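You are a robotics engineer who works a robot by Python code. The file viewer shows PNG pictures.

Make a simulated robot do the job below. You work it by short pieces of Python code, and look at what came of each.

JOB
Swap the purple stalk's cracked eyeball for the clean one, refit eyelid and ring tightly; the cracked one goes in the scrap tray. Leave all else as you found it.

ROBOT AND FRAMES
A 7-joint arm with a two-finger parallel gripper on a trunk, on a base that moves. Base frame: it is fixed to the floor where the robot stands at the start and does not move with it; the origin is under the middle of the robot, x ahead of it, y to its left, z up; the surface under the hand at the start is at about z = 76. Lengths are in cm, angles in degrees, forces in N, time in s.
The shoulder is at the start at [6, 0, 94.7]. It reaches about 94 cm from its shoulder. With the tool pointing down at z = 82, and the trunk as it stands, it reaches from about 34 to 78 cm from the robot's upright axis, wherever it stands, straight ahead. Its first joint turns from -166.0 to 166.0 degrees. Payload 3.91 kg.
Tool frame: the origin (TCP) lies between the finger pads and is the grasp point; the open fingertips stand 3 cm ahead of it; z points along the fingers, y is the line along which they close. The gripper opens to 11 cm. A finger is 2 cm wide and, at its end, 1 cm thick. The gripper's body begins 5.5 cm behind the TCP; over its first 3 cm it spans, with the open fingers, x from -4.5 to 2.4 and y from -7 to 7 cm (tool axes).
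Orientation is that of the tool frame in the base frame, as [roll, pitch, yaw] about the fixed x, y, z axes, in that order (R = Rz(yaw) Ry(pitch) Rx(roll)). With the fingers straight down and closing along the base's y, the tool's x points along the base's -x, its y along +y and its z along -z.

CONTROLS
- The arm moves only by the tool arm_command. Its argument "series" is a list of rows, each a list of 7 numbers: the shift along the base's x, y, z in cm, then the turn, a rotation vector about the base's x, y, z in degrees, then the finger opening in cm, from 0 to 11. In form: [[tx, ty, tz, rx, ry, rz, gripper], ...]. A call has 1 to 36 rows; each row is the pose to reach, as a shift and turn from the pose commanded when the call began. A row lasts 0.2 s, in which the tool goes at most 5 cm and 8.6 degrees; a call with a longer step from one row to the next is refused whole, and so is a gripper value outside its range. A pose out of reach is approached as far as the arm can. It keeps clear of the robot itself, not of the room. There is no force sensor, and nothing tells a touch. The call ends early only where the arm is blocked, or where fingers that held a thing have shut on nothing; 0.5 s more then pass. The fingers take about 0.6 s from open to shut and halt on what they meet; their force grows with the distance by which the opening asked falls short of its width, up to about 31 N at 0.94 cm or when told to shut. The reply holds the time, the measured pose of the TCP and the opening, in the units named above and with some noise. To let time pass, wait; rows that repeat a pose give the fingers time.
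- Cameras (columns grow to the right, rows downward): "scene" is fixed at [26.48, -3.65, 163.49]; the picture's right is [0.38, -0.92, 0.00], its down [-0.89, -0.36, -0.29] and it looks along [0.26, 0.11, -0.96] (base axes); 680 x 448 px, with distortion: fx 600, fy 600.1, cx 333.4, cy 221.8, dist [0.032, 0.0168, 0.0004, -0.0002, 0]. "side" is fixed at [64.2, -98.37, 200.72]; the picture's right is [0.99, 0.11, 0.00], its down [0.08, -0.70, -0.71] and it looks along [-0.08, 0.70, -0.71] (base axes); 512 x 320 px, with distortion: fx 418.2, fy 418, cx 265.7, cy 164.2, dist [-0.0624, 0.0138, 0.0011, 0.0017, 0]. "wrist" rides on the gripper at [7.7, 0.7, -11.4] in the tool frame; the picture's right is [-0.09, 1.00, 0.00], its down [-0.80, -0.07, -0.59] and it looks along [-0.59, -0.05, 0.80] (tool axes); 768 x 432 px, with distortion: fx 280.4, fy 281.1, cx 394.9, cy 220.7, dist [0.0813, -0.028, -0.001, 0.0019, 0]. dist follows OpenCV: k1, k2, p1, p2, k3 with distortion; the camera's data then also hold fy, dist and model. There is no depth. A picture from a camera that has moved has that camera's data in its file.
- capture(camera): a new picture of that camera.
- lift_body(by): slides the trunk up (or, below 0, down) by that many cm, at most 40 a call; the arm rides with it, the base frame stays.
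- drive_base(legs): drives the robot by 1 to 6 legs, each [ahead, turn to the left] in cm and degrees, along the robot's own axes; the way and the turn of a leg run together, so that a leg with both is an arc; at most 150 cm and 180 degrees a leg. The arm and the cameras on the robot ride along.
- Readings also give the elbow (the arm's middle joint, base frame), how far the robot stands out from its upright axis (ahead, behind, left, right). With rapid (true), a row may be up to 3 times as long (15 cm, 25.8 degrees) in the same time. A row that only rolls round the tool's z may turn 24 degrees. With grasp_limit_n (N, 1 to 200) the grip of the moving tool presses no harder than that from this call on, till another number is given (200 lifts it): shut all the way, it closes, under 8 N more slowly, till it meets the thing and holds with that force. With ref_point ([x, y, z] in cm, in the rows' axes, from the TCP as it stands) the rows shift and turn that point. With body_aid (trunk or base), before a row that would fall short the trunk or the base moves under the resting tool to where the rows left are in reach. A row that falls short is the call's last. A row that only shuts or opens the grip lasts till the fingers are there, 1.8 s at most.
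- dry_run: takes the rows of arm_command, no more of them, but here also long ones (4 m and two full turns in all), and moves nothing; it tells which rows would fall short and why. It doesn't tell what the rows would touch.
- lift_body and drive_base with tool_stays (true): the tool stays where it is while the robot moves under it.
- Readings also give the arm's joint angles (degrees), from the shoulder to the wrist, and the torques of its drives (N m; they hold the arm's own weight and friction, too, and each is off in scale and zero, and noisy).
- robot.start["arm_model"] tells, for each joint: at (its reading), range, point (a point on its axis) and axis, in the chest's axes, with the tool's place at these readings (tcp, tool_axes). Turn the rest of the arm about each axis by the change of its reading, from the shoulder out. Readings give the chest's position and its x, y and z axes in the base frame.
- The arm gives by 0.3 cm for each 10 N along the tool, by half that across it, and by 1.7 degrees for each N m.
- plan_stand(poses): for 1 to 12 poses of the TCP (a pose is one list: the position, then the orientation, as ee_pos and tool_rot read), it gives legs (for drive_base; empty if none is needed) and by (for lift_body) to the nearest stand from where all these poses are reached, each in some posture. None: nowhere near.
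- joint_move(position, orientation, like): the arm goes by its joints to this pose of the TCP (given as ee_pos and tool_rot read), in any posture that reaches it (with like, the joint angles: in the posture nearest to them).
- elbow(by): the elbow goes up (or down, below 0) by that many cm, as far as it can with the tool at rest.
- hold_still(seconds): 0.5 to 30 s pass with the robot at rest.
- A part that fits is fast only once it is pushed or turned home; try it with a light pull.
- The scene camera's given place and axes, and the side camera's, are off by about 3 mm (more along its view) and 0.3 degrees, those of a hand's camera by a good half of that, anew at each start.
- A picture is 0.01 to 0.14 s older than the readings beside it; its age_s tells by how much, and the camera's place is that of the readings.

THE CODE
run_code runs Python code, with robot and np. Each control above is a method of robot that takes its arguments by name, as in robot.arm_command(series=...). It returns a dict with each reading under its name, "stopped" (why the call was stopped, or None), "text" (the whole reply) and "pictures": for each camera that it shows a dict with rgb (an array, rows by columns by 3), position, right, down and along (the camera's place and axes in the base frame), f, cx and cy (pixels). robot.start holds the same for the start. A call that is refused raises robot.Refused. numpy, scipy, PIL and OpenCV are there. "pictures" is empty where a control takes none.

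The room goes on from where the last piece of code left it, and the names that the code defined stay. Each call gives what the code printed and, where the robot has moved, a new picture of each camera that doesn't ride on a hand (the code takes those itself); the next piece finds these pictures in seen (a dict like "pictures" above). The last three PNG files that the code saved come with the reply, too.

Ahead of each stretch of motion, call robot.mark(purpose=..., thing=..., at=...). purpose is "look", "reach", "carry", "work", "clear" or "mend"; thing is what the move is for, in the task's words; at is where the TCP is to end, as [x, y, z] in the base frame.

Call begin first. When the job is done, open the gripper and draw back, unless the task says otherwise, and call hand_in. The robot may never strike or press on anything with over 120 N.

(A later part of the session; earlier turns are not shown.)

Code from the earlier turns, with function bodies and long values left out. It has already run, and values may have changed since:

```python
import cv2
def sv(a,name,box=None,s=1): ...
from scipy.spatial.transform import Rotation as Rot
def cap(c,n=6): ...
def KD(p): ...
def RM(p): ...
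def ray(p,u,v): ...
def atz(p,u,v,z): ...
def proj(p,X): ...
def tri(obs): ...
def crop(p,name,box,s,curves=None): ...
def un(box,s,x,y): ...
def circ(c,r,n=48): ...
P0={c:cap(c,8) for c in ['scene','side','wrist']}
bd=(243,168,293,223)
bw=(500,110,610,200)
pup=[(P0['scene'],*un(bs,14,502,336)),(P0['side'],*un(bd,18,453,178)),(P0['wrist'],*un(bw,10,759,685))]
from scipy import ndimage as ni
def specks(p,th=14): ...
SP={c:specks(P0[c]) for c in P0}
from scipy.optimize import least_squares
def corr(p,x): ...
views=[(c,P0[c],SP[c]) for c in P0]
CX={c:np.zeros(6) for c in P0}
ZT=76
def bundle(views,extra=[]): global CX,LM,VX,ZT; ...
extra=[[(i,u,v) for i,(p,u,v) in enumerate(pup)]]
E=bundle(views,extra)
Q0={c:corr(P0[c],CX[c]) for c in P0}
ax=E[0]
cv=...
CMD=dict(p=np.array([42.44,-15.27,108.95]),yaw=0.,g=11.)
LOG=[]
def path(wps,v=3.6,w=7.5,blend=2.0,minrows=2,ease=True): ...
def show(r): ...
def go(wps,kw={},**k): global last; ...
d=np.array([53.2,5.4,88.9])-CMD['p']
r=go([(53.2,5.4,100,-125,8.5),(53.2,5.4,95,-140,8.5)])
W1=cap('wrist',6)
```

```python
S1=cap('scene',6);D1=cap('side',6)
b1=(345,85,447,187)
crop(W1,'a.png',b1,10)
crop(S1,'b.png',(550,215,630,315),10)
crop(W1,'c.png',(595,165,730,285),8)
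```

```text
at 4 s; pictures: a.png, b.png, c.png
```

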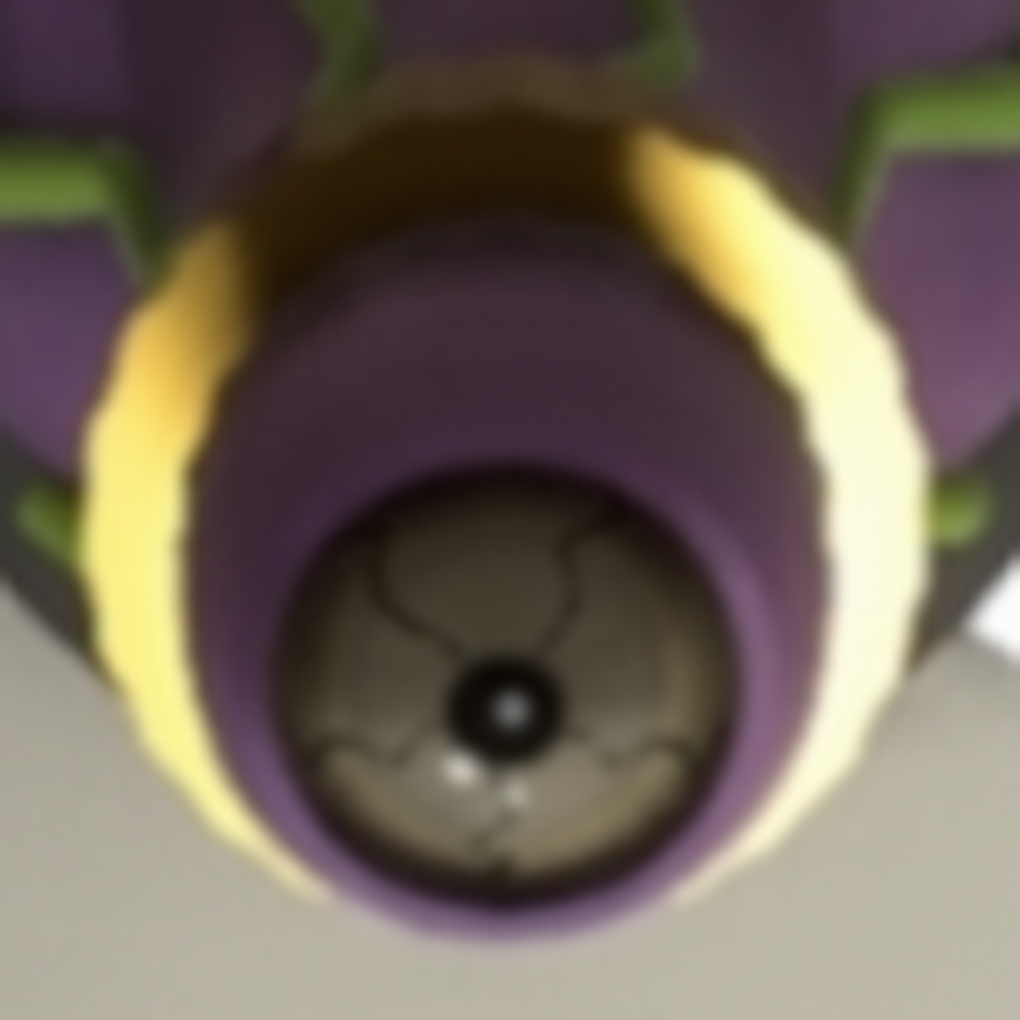

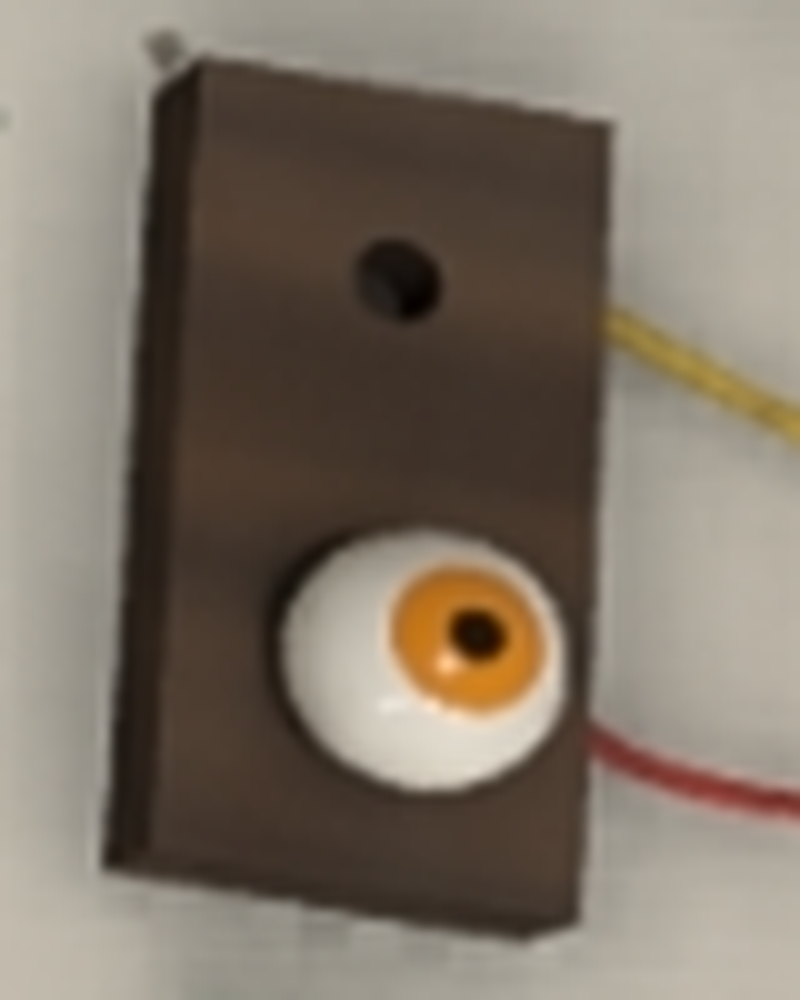

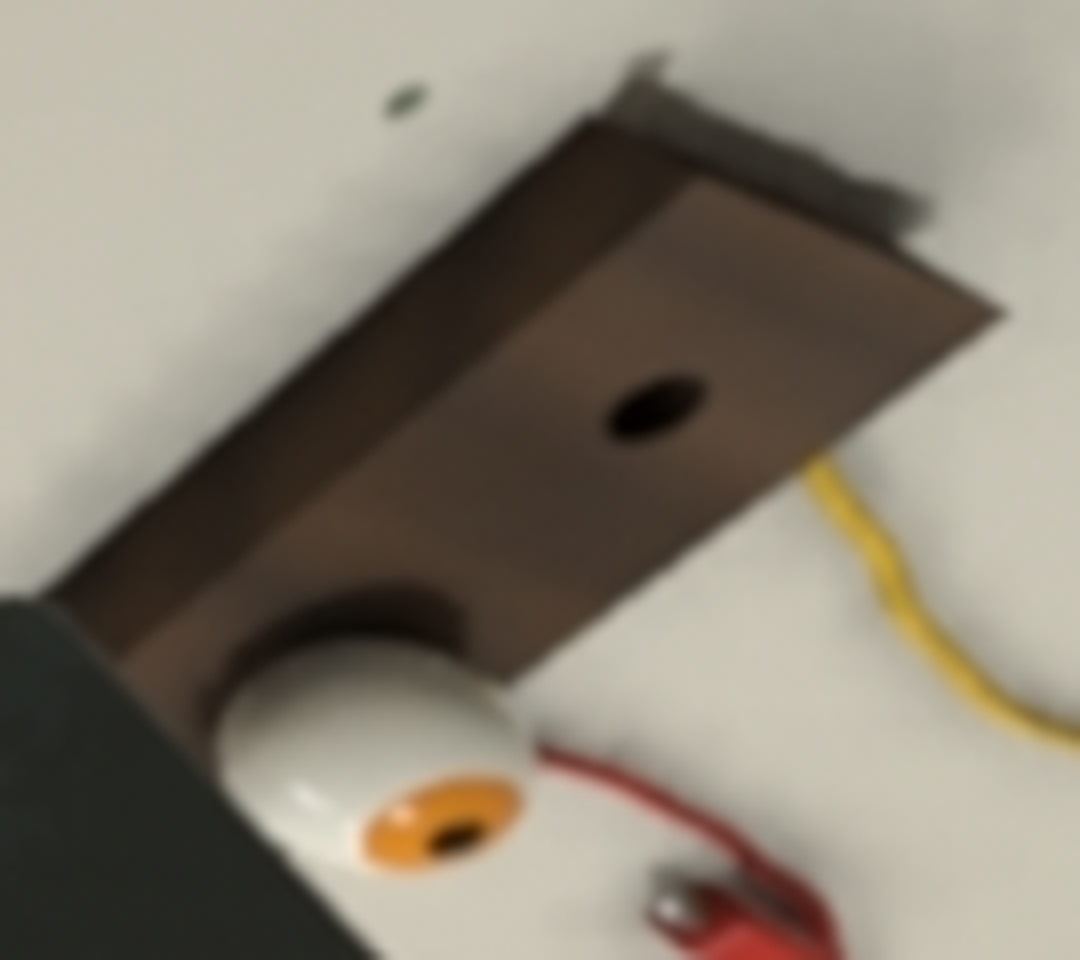

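```python
print(S1['position'],S1['along'])
views=[(c,P0[c],SP[c]) for c in P0]+[('wrist',W1,specks(W1)),('scene',S1,specks(S1))]
bh=(550,215);bh1=(595,165)
extra=[[(i,u,v) for i,(p,u,v) in enumerate(pup)]+[(3,*un(b1,10,505,709))],
 [(2,*un((270,135),10,364,517)),(1,*un((190,140),5,366,688)),(3,*un(bh1,8,455,838)),(4,*un(bh,10,478,634))],
 [(2,*un((270,135),10,574,705)),(1,*un((190,140),5,458,705)),(3,*un(bh1,8,657,408)),(4,*un(bh,10,398,280))]]
E=bundle(views,extra);print(VX)
def Qv(i): return corr(views[i][1],CX[views[i][0]]+VX[i])
ax=E[0]
cv=[circ([ax[0],ax[1],ax[2]-2.7],2.97),circ([ax[0],ax[1],ax[2]-3.7],2.97),circ([ax[0],ax[1],ax[2]-.2],1.5),circ([ax[0],ax[1],ax[2]-2.7],2.27)]
crop(Qv(3),'a.png',b1,10,cv)
crop(Qv(1),'b.png',bd,18,cv)
crop(Qv(2),'c.png',bw,10,cv)
```

```text
[ 26.48  -3.65 163.49] [ 0.265  0.109 -0.958]
rms 1.2677745444191526 n 162 ZT 76.05010592220917 0.21834746555149612
[[-0.305 -0.16  -0.033 -0.041  0.093  0.128]
 [-0.041 -0.04  -0.206 -0.101  0.127  0.145]
 [-0.059  0.006  0.147  0.066  0.042 -0.059]]
sd [0.063 0.124 0.153 0.082 0.093 0.111]
E [[ 53.337   5.485  89.431]
 [ 55.665 -30.571  81.393]
 [ 61.526 -29.249  78.051]] [[0.055 0.061 0.203]
 [0.079 0.088 0.22 ]
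 [0.084 0.091 0.226]]
[[-0.     0.    -0.     0.     0.     0.   ]
 [-0.    -0.    -0.    -0.     0.     0.   ]
 [-0.004 -0.008  0.013  0.007  0.014  0.014]
 [ 0.001  0.008 -0.009  0.003 -0.007 -0.023]
 [ 0.    -0.     0.    -0.    -0.     0.   ]]
at 4 s; pictures: a.png, b.png, c.png
```

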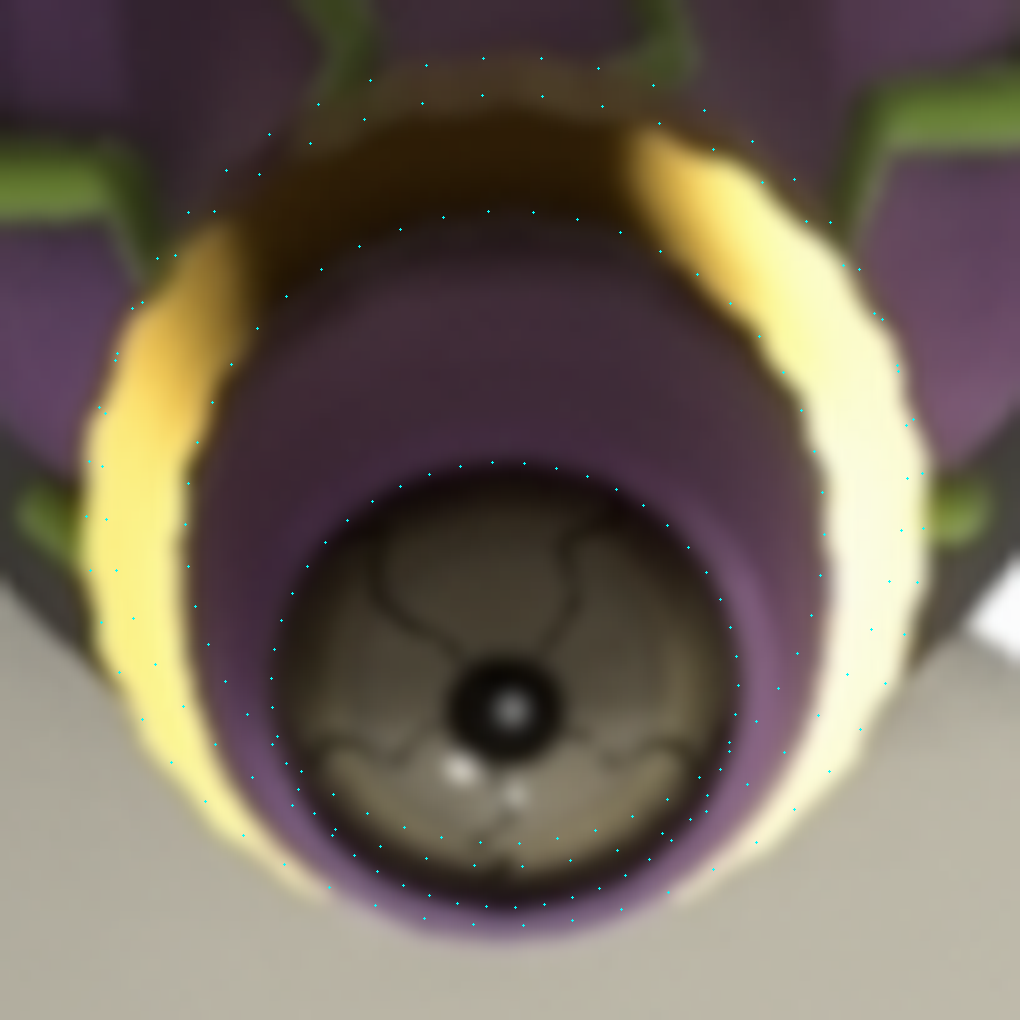

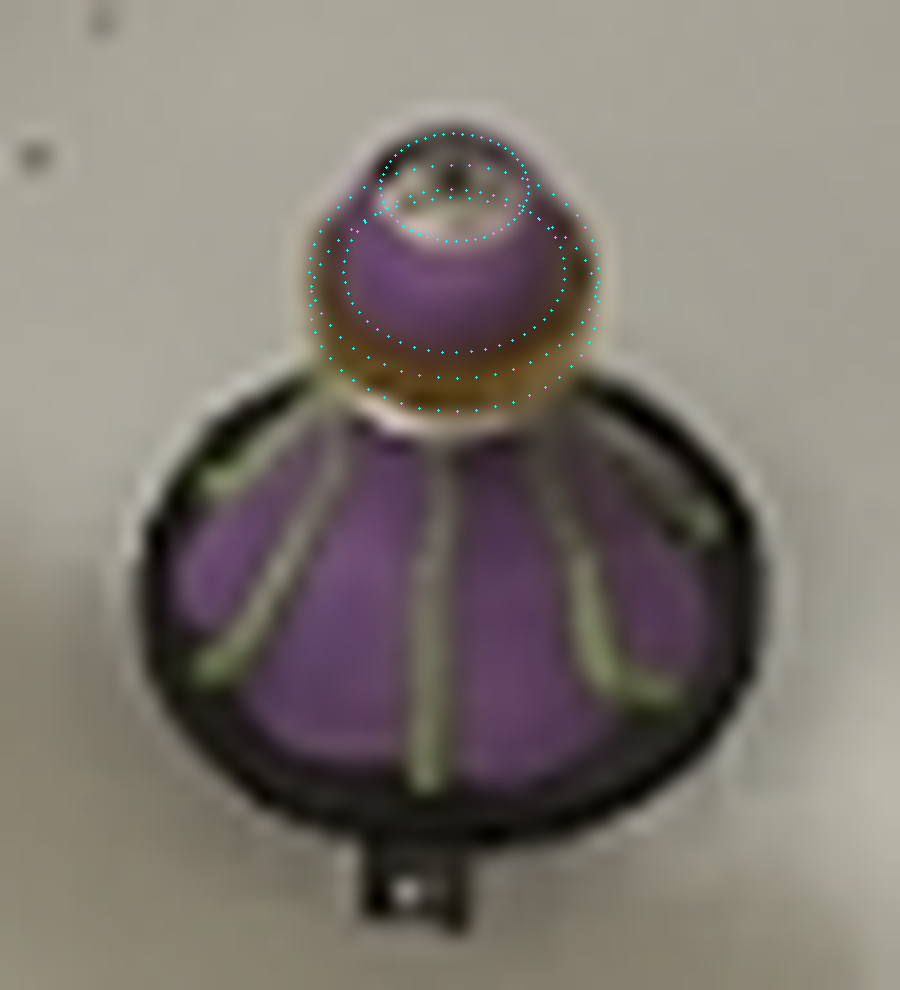

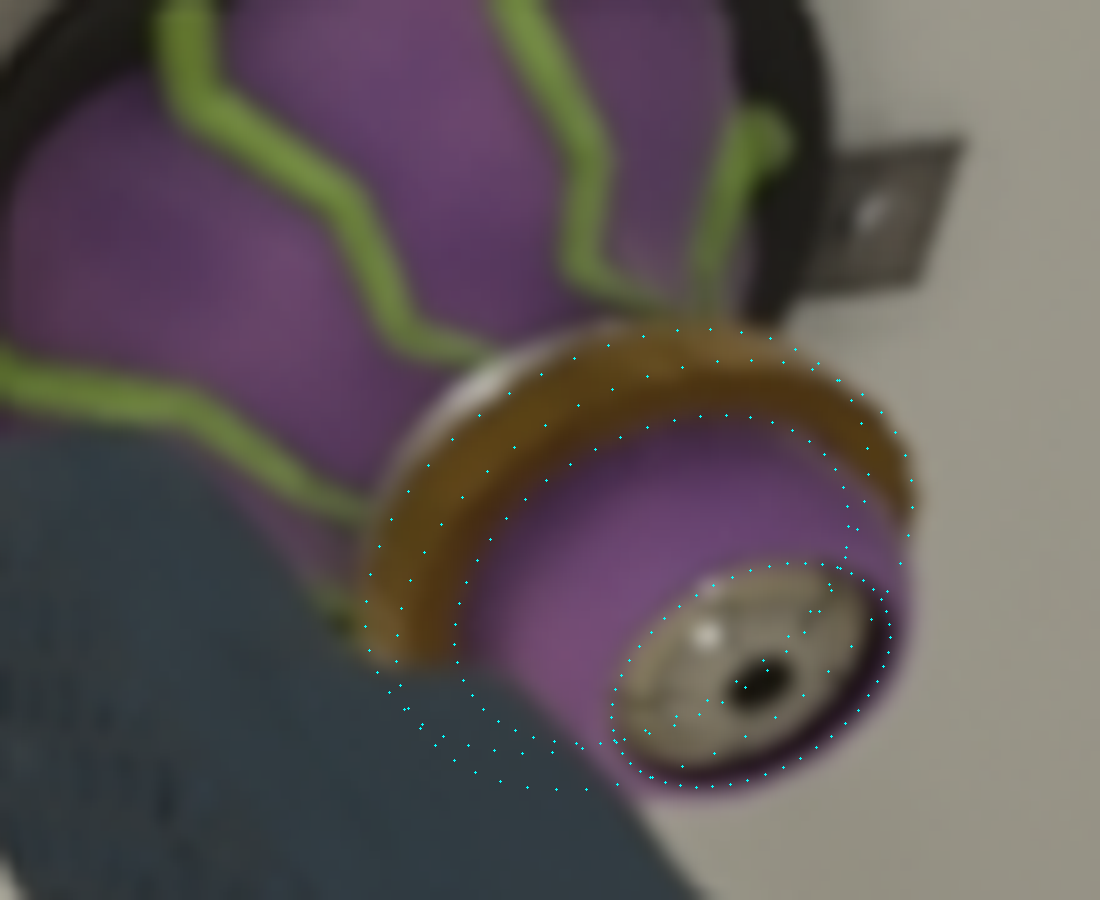

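```python
def toolR(r): return Rot.from_euler('xyz',r['tool_rot'],degrees=True).as_matrix()
for r_,p in [(robot.start,P0['wrist']),(last,W1)]:
    R=toolR(r_);print(R.T@(p['position']-np.array(r_['ee_pos'])),(RM(p)@R).ravel())
def intool(p,r_):
    R=toolR(r_);q=dict(p);q['position']=R.T@(p['position']-np.array(r_['ee_pos']));q['right'],q['down'],q['along']=RM(p)@R;return q
T0=intool(Qv(2),robot.start);T1=intool(Qv(3),last)
def fing(g):
    out=[]
    for s in (-1,1):
        for x in (-1,1): out.append(np.c_[np.full(16,x),np.full(16,s*g/2),np.linspace(0,3,16)])
        out.append(np.c_[np.linspace(-1,1,11),np.full(11,s*g/2),np.full(11,3)])
    return out
crop(T0,'a.png',(260,140,540,250),5,fing(11));crop(T1,'b.png',(260,140,540,250),5,fing(8.5))
```

```text
[  7.68    0.71  -11.567] [-0.088  0.996 -0.001 -0.801 -0.071 -0.595 -0.592 -0.052  0.804]
[  7.75    0.78  -11.561] [-0.088  0.996  0.    -0.801 -0.07  -0.595 -0.593 -0.053  0.804]
at 4 s; pictures: a.png, b.png
```

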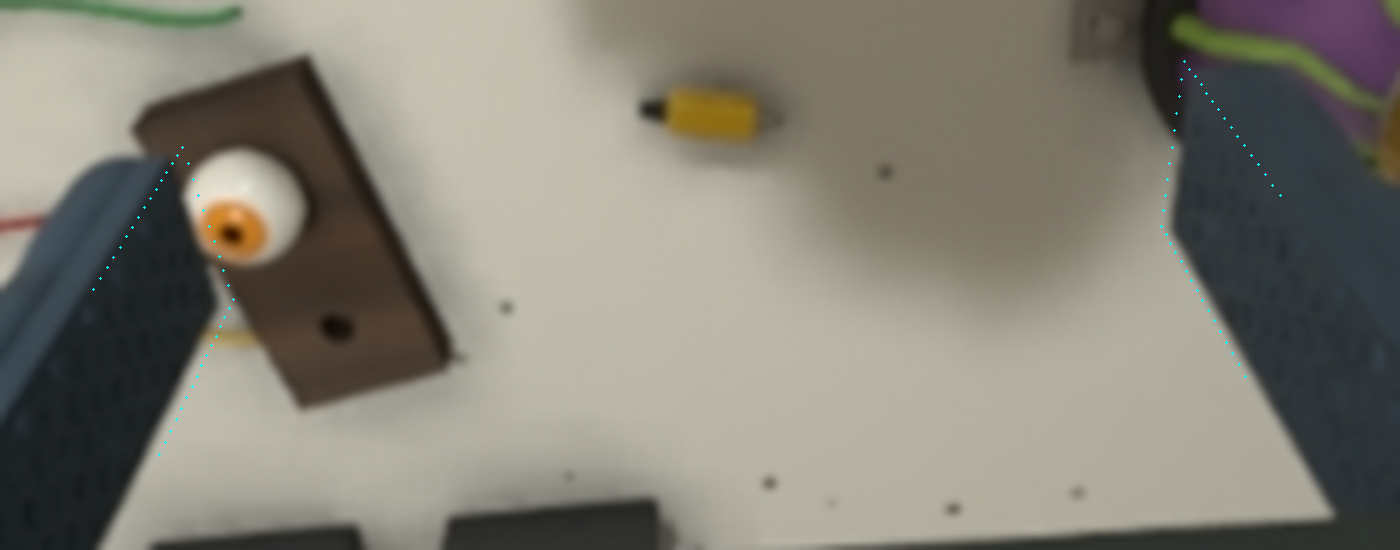

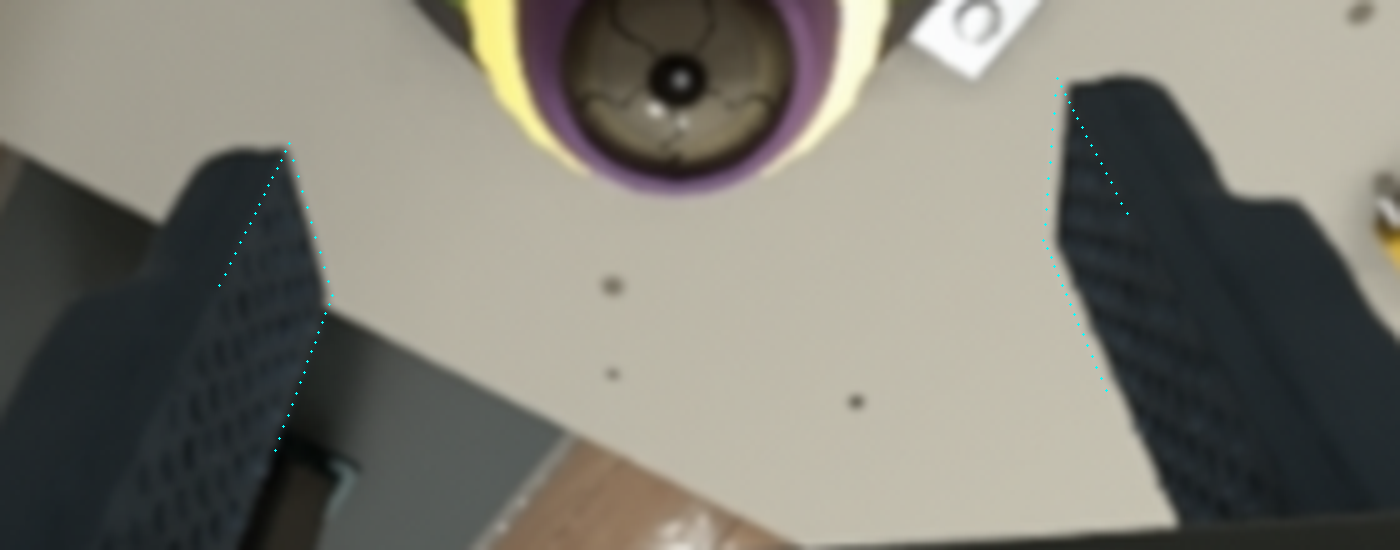

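```python
CAMR=(RM(P0['wrist'])@toolR(robot.start)+RM(W1)@toolR(last))/2
U,_,Vt=np.linalg.svd(CAMR);CAMR=U@Vt
CAMT=np.array([7.71,0.73,-11.44])
def tcp(p):
    R=RM(p).T@CAMR;U,_,Vt=np.linalg.svd(R);R=U@Vt
    return p['position']-R@CAMT,R
def Wc(p): return corr(p,CX['wrist'])
def Tc(p):
    q=dict(p);q['position']=CAMT;q['right'],q['down'],q['along']=CAMR;return corr(q,CX['wrist'])
WL=[]
def wr(n=4):
    p=cap('wrist',n);t,R=tcp(p);print('tcp(cam)',t,Rot.from_matrix(R).as_euler('xyz',degrees=True),'minus cmd',t-CMD['p']);WL.append((p,dict(CMD),last));return p
print(tcp(P0['wrist'])[0],tcp(W1)[0])
robot.mark(purpose='reach',thing='ring',at=[53.4,5.5,88.75])
go([(53.43,5.5,88.75,-140,7.2)],v=2.5)
go([(53.43,5.5,88.75,-140,0)],minrows=1,ease=False)
W2=wr()
sv(W2['rgb'],'a.png',None,2)
crop(Wc(W2),'b.png',(310,110,480,260),6,cv)
```

```text
[ 42.499 -15.265 109.095] [53.149  5.34  95.022]
stopped None t 5.7 pos [53.58, 5.58, 88.72] rot [180.0, 0.2, 39.9] gap 7.39
  q [-11.3, 23.0, -5.7, 106.0, 2.7, 51.4, 144.5] tau [-0.01, -18.03, 0.54, -7.07, 0.0, 0.03, -0.05] cmd {'p': array([53.43,  5.5 , 88.75]), 'yaw': -140.0, 'g': 7.2}
stopped None t 6.6 pos [53.42, 5.49, 88.78] rot [-179.9, 0.0, 40.0] gap 5.82
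  q [-11.2, 22.8, -5.6, 106.2, 2.9, 51.2, 144.3] tau [0.28, -17.24, -0.92, -7.84, -0.46, -0.33, 0.06] cmd {'p': array([53.43,  5.5 , 88.75]), 'yaw': -140.0, 'g': 0.0}
tcp(cam) [53.426  5.564 88.832] [-179.914    0.01    39.925] minus cmd [-0.004  0.064  0.082]
at 7 s; pictures: scene, side, a.png, b.png
```

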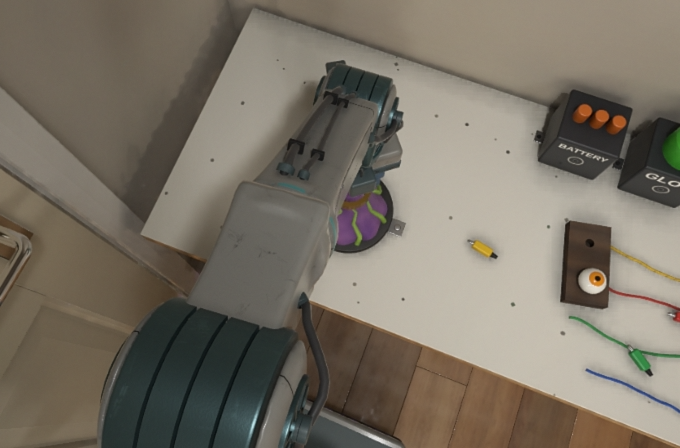

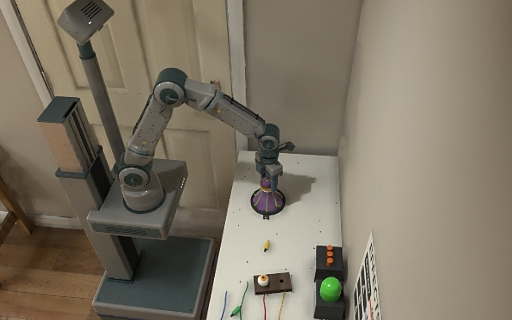

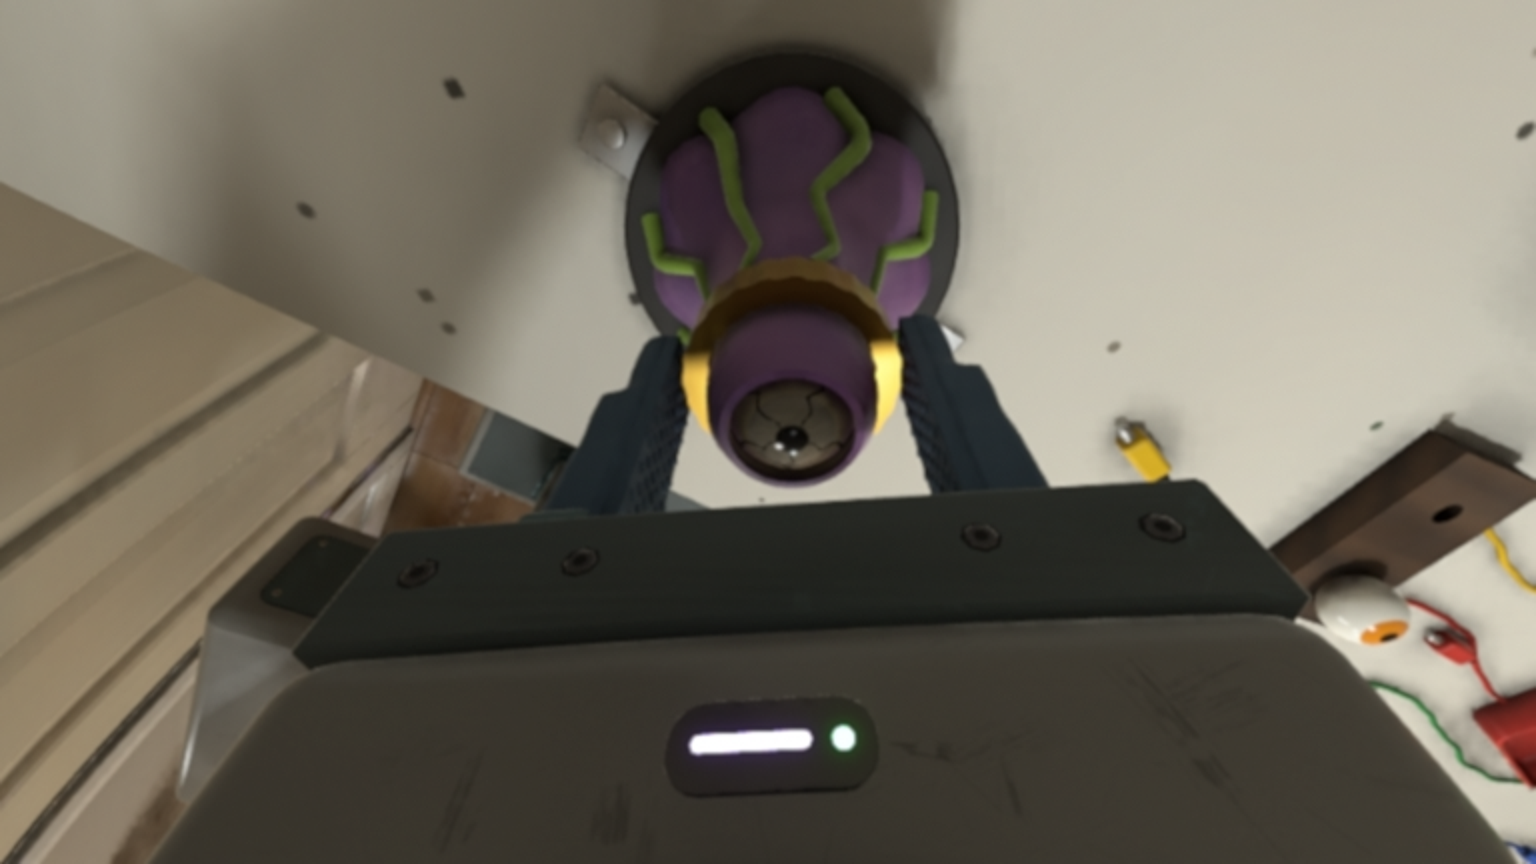

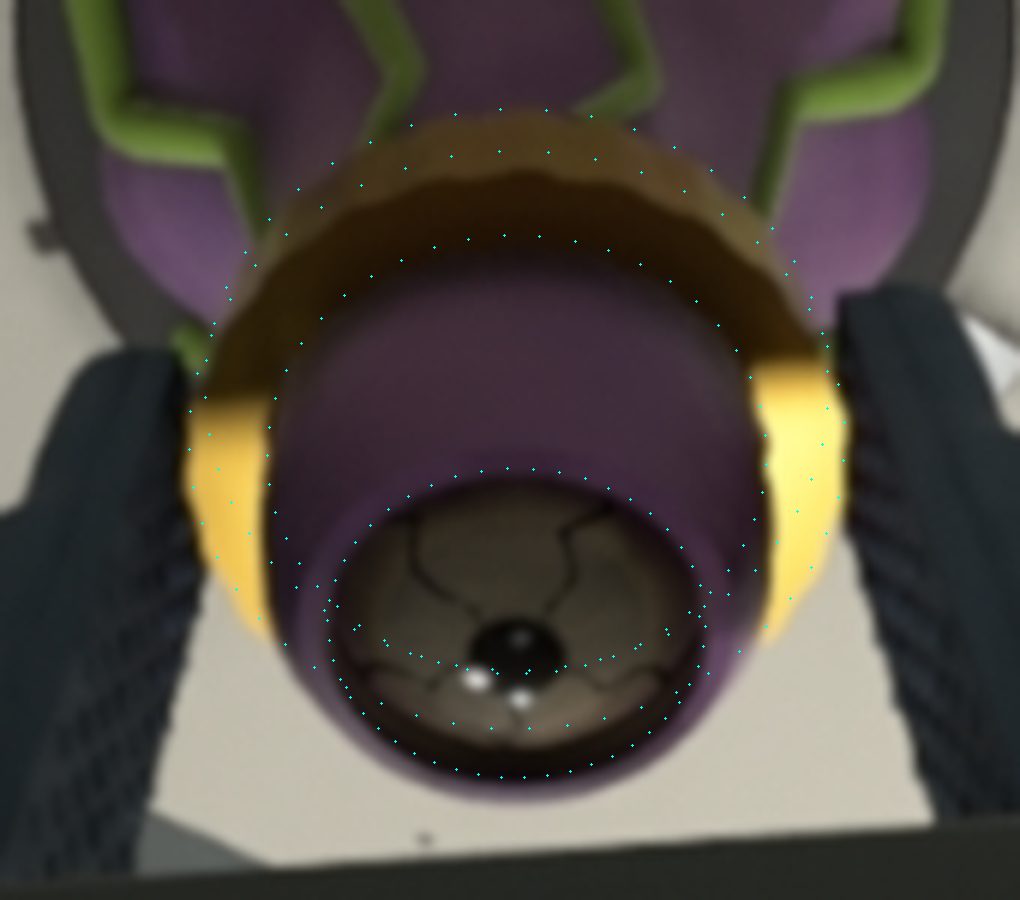

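```python
AX=np.array([53.35,5.49])
robot.mark(purpose='work',thing='ring',at=[53.35,5.49,88.9])
go([(*AX,88.87,-50,0)],w=7.8)
W3=wr()
sv(W3['rgb'],'a.png',None,2)
bb=(310,110,480,260)
crop(Wc(W3),'b.png',bb,6,cv)
```

```text
stopped None t 9.8 pos [53.08, 5.72, 88.69] rot [-179.8, -0.4, 130.0] gap 5.82
  q [4.4, 23.0, 13.7, 106.6, -6.4, 51.6, 62.2] tau [1.99, -17.91, -1.16, -10.31, -1.2, -0.71, -0.05] cmd {'p': array([53.35,  5.49, 88.87]), 'yaw': -50.0, 'g': 0.0}
tcp(cam) [53.153  5.653 88.798] [-179.899   -0.475  130.118] minus cmd [-0.197  0.163 -0.072]
at 10 s; pictures: scene, side, a.png, b.png
```

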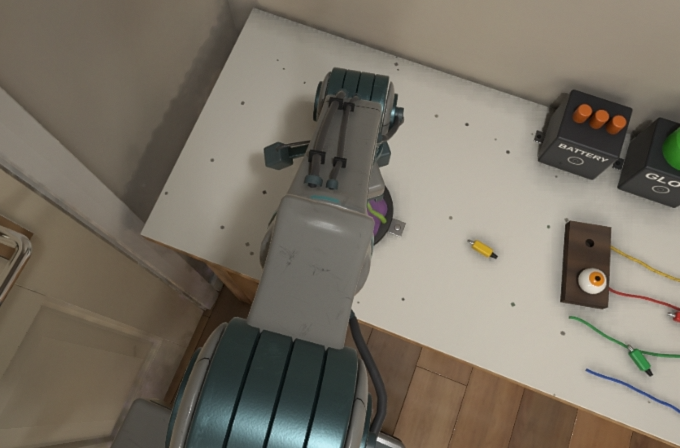

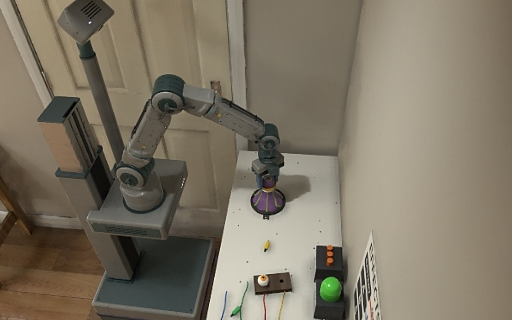

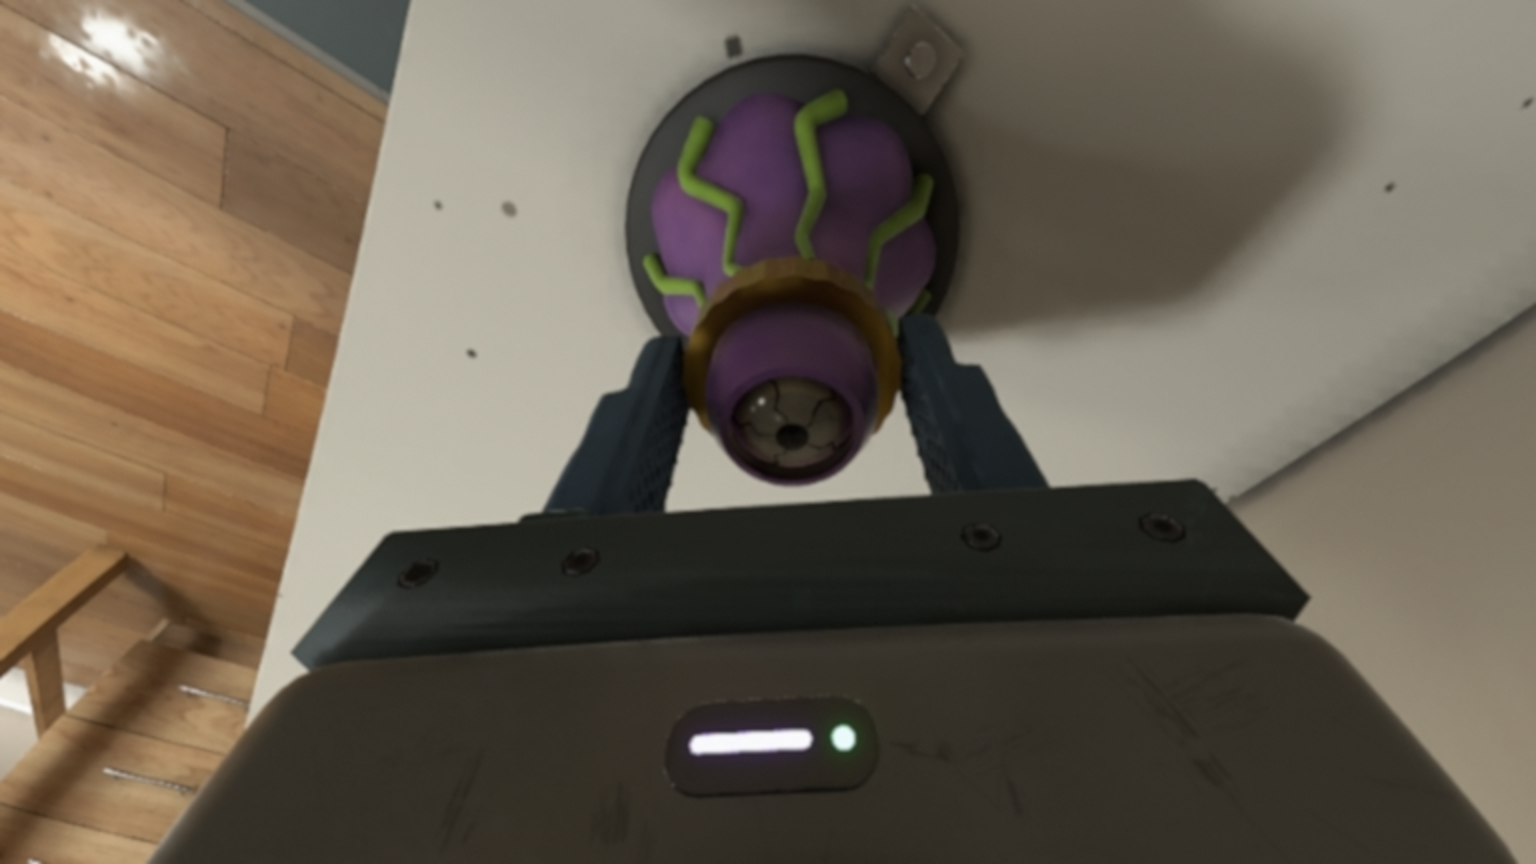

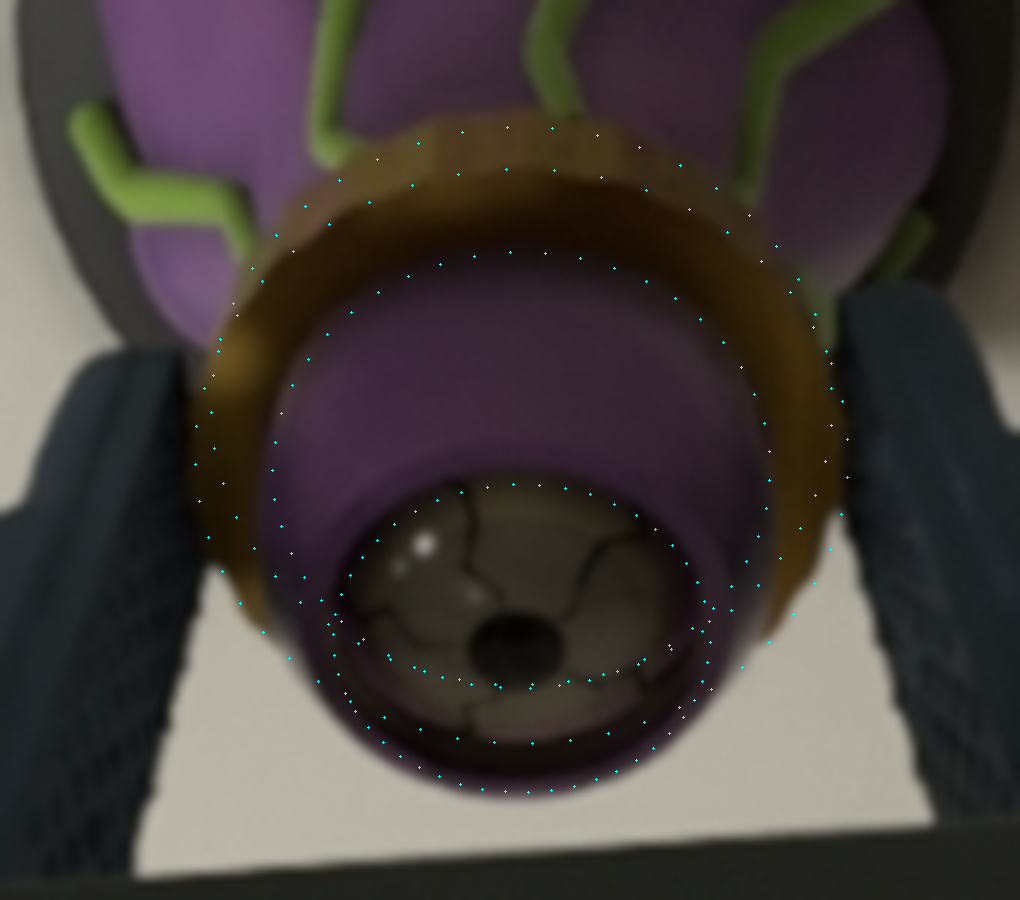

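```python
go([(*AX,89.12,60,0)],w=7.8)
W4=wr()
def pupil(p,c=(396,217),r=13):
    g=p['rgb'].astype(float).mean(2)
    t=np.linspace(0,2*np.pi,60,endpoint=False);c=np.array(c,float)
    for it in range(3):
        rr=np.arange(3,r,0.1);pts=[]
        for a in t:
            pr=ni.map_coordinates(g,[c[1]+rr*np.sin(a),c[0]+rr*np.cos(a)],order=3)
            k=np.argmax(np.gradient(np.minimum(pr,np.median(pr[-25:]))));pts.append(c+rr[k]*np.array([np.cos(a),np.sin(a)]))
        e=cv2.fitEllipse(np.array(pts,np.float32));c=np.array(e[0])
    return c,e[1]
for w_ in (W2,W3,W4): print(pupil(w_))
sv(W4['rgb'],'a.png',None,2)
crop(Wc(W4),'b.png',bb,6,cv)
```

```text
stopped None t 13.6 pos [53.11, 5.43, 88.78] rot [180.0, -0.6, -120.0] gap 5.82
  q [22.6, 26.6, 37.2, 106.5, -20.1, 53.9, -36.0] tau [-1.04, -19.72, 5.49, -11.49, 0.03, -1.59, -0.04] cmd {'p': array([53.35,  5.49, 89.12]), 'yaw': 60.0, 'g': 0.0}
tcp(cam) [53.395  5.32  88.833] [-179.933   -0.584 -120.048] minus cmd [ 0.045 -0.17  -0.287]
(array([395.97 , 218.551]), (12.195714950561523, 15.689583778381348))
(array([395.609, 218.077]), (13.133001327514648, 16.18010902404785))
(array([395.763, 216.975]), (13.03796672821045, 16.144502639770508))
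at 14 s; pictures: scene, side, a.png, b.png
```

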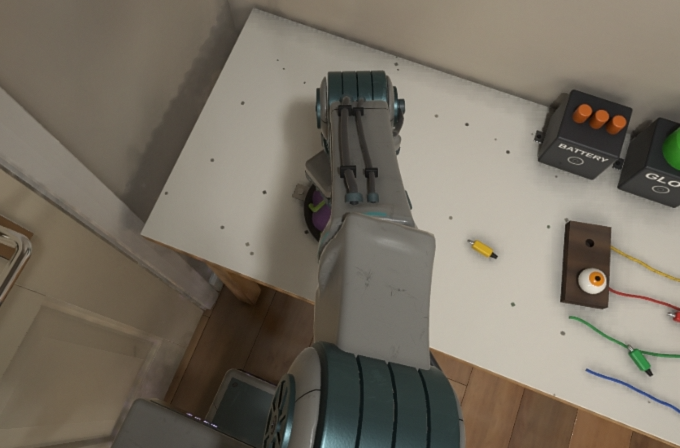

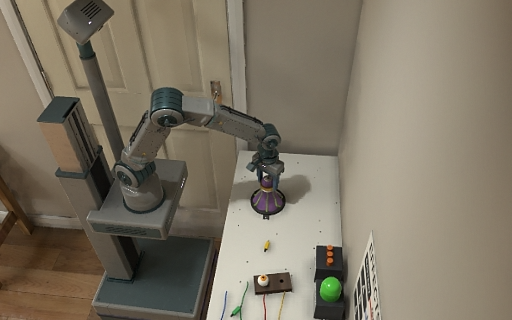

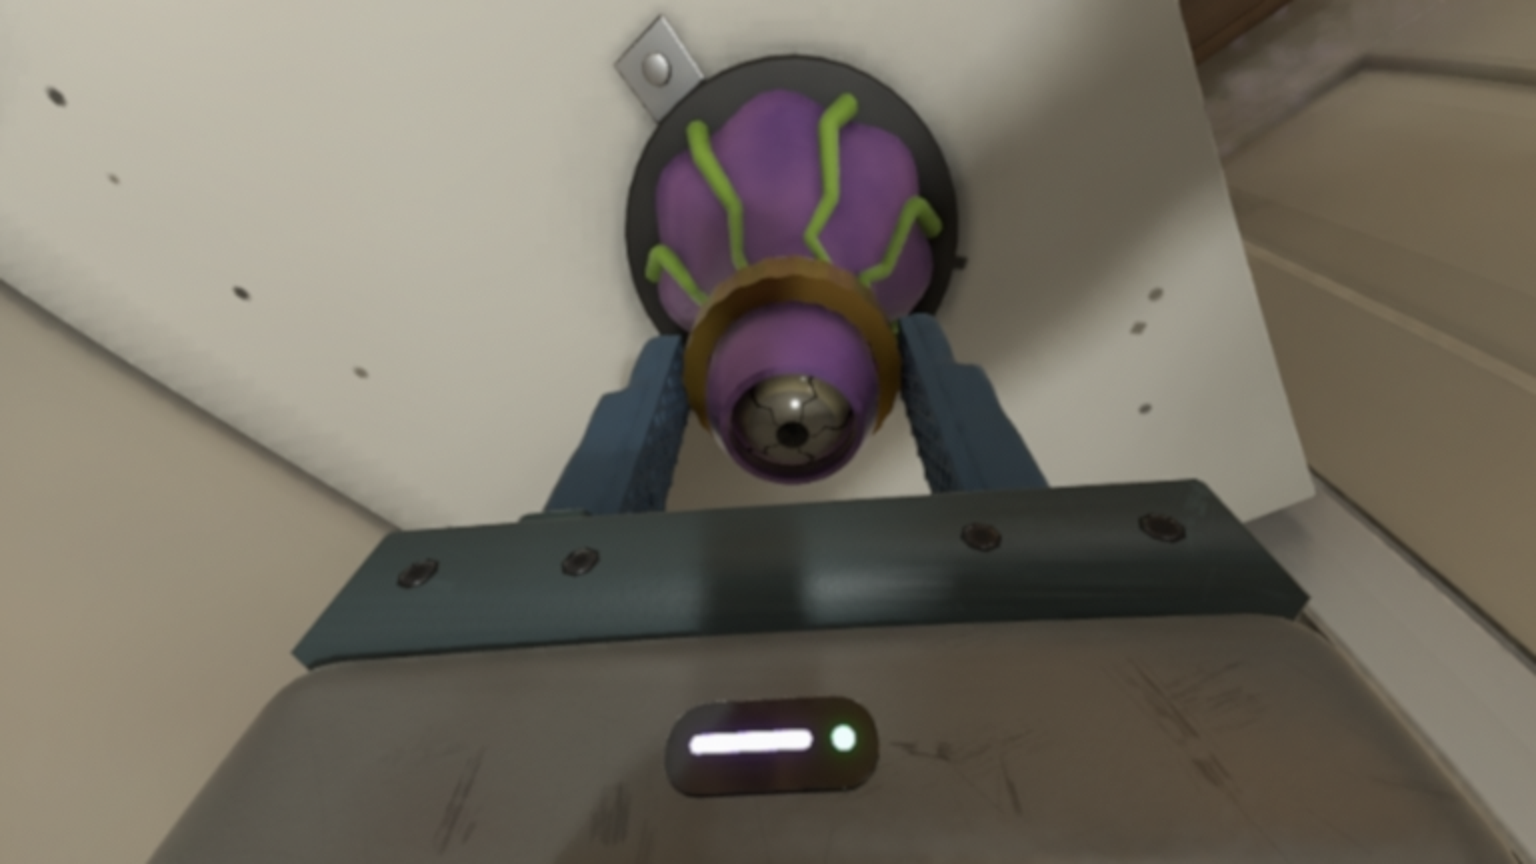

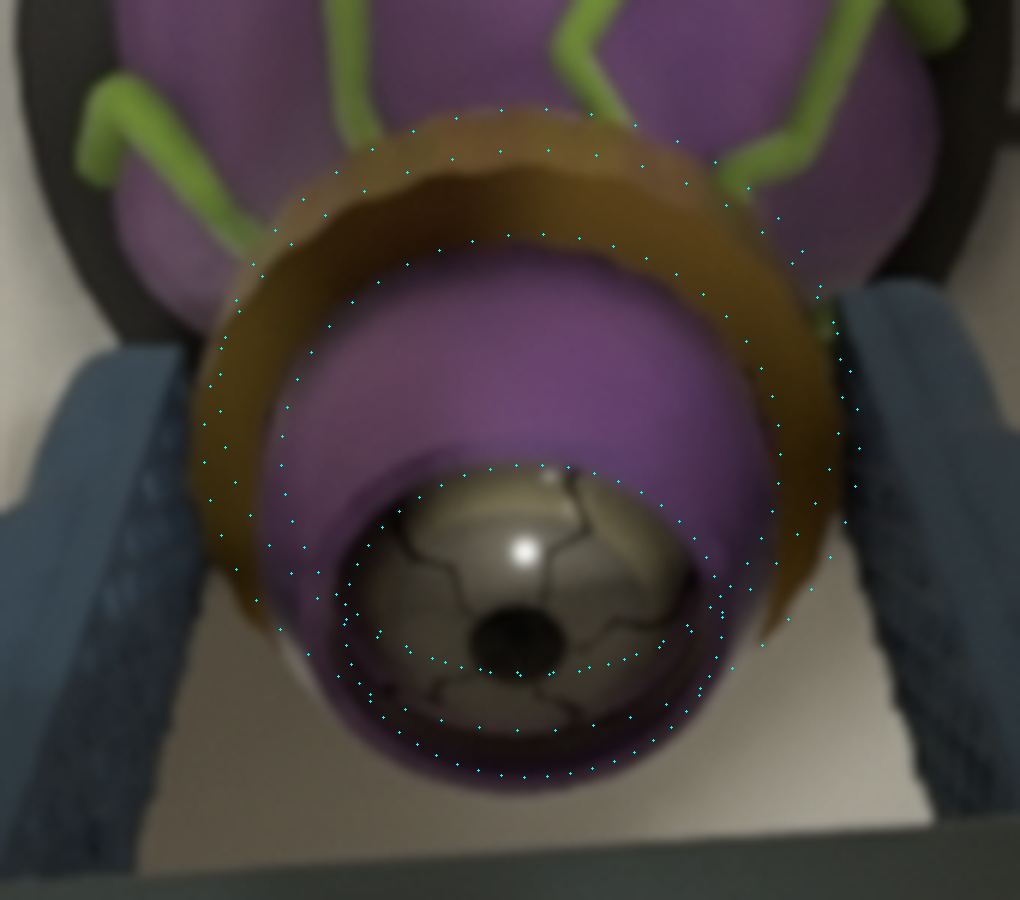

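```python
print(robot.dry_run(series=[[0,0,0,0,0,a,0] for a in (100,110,120,130,140)])['text'])
go([(*AX,89.15,180,0)],w=7.8)
W5=wr()
print(pupil(W5))
sv(W5['rgb'],'a.png',None,2)
crop(Wc(W5),'b.png',bb,6,cv)
```

```text
every row is in reach
stopped None t 17.3 pos [53.49, 5.52, 88.95] rot [179.9, -0.2, -0.1] gap 5.82
  q [40.2, 38.2, 64.8, 106.4, -39.9, 61.5, -139.5] tau [-0.7, -18.16, 9.1, -6.47, 0.4, 0.15, -0.08] cmd {'p': array([53.35,  5.49, 89.15]), 'yaw': 180.0, 'g': 0.0}
tcp(cam) [53.46   5.432 88.928] [179.796  -0.295  -0.094] minus cmd [ 0.11  -0.058 -0.222]
(array([395.513, 216.194]), (12.646055221557617, 15.646475791931152))
at 17 s; pictures: scene, side, a.png, b.png
```

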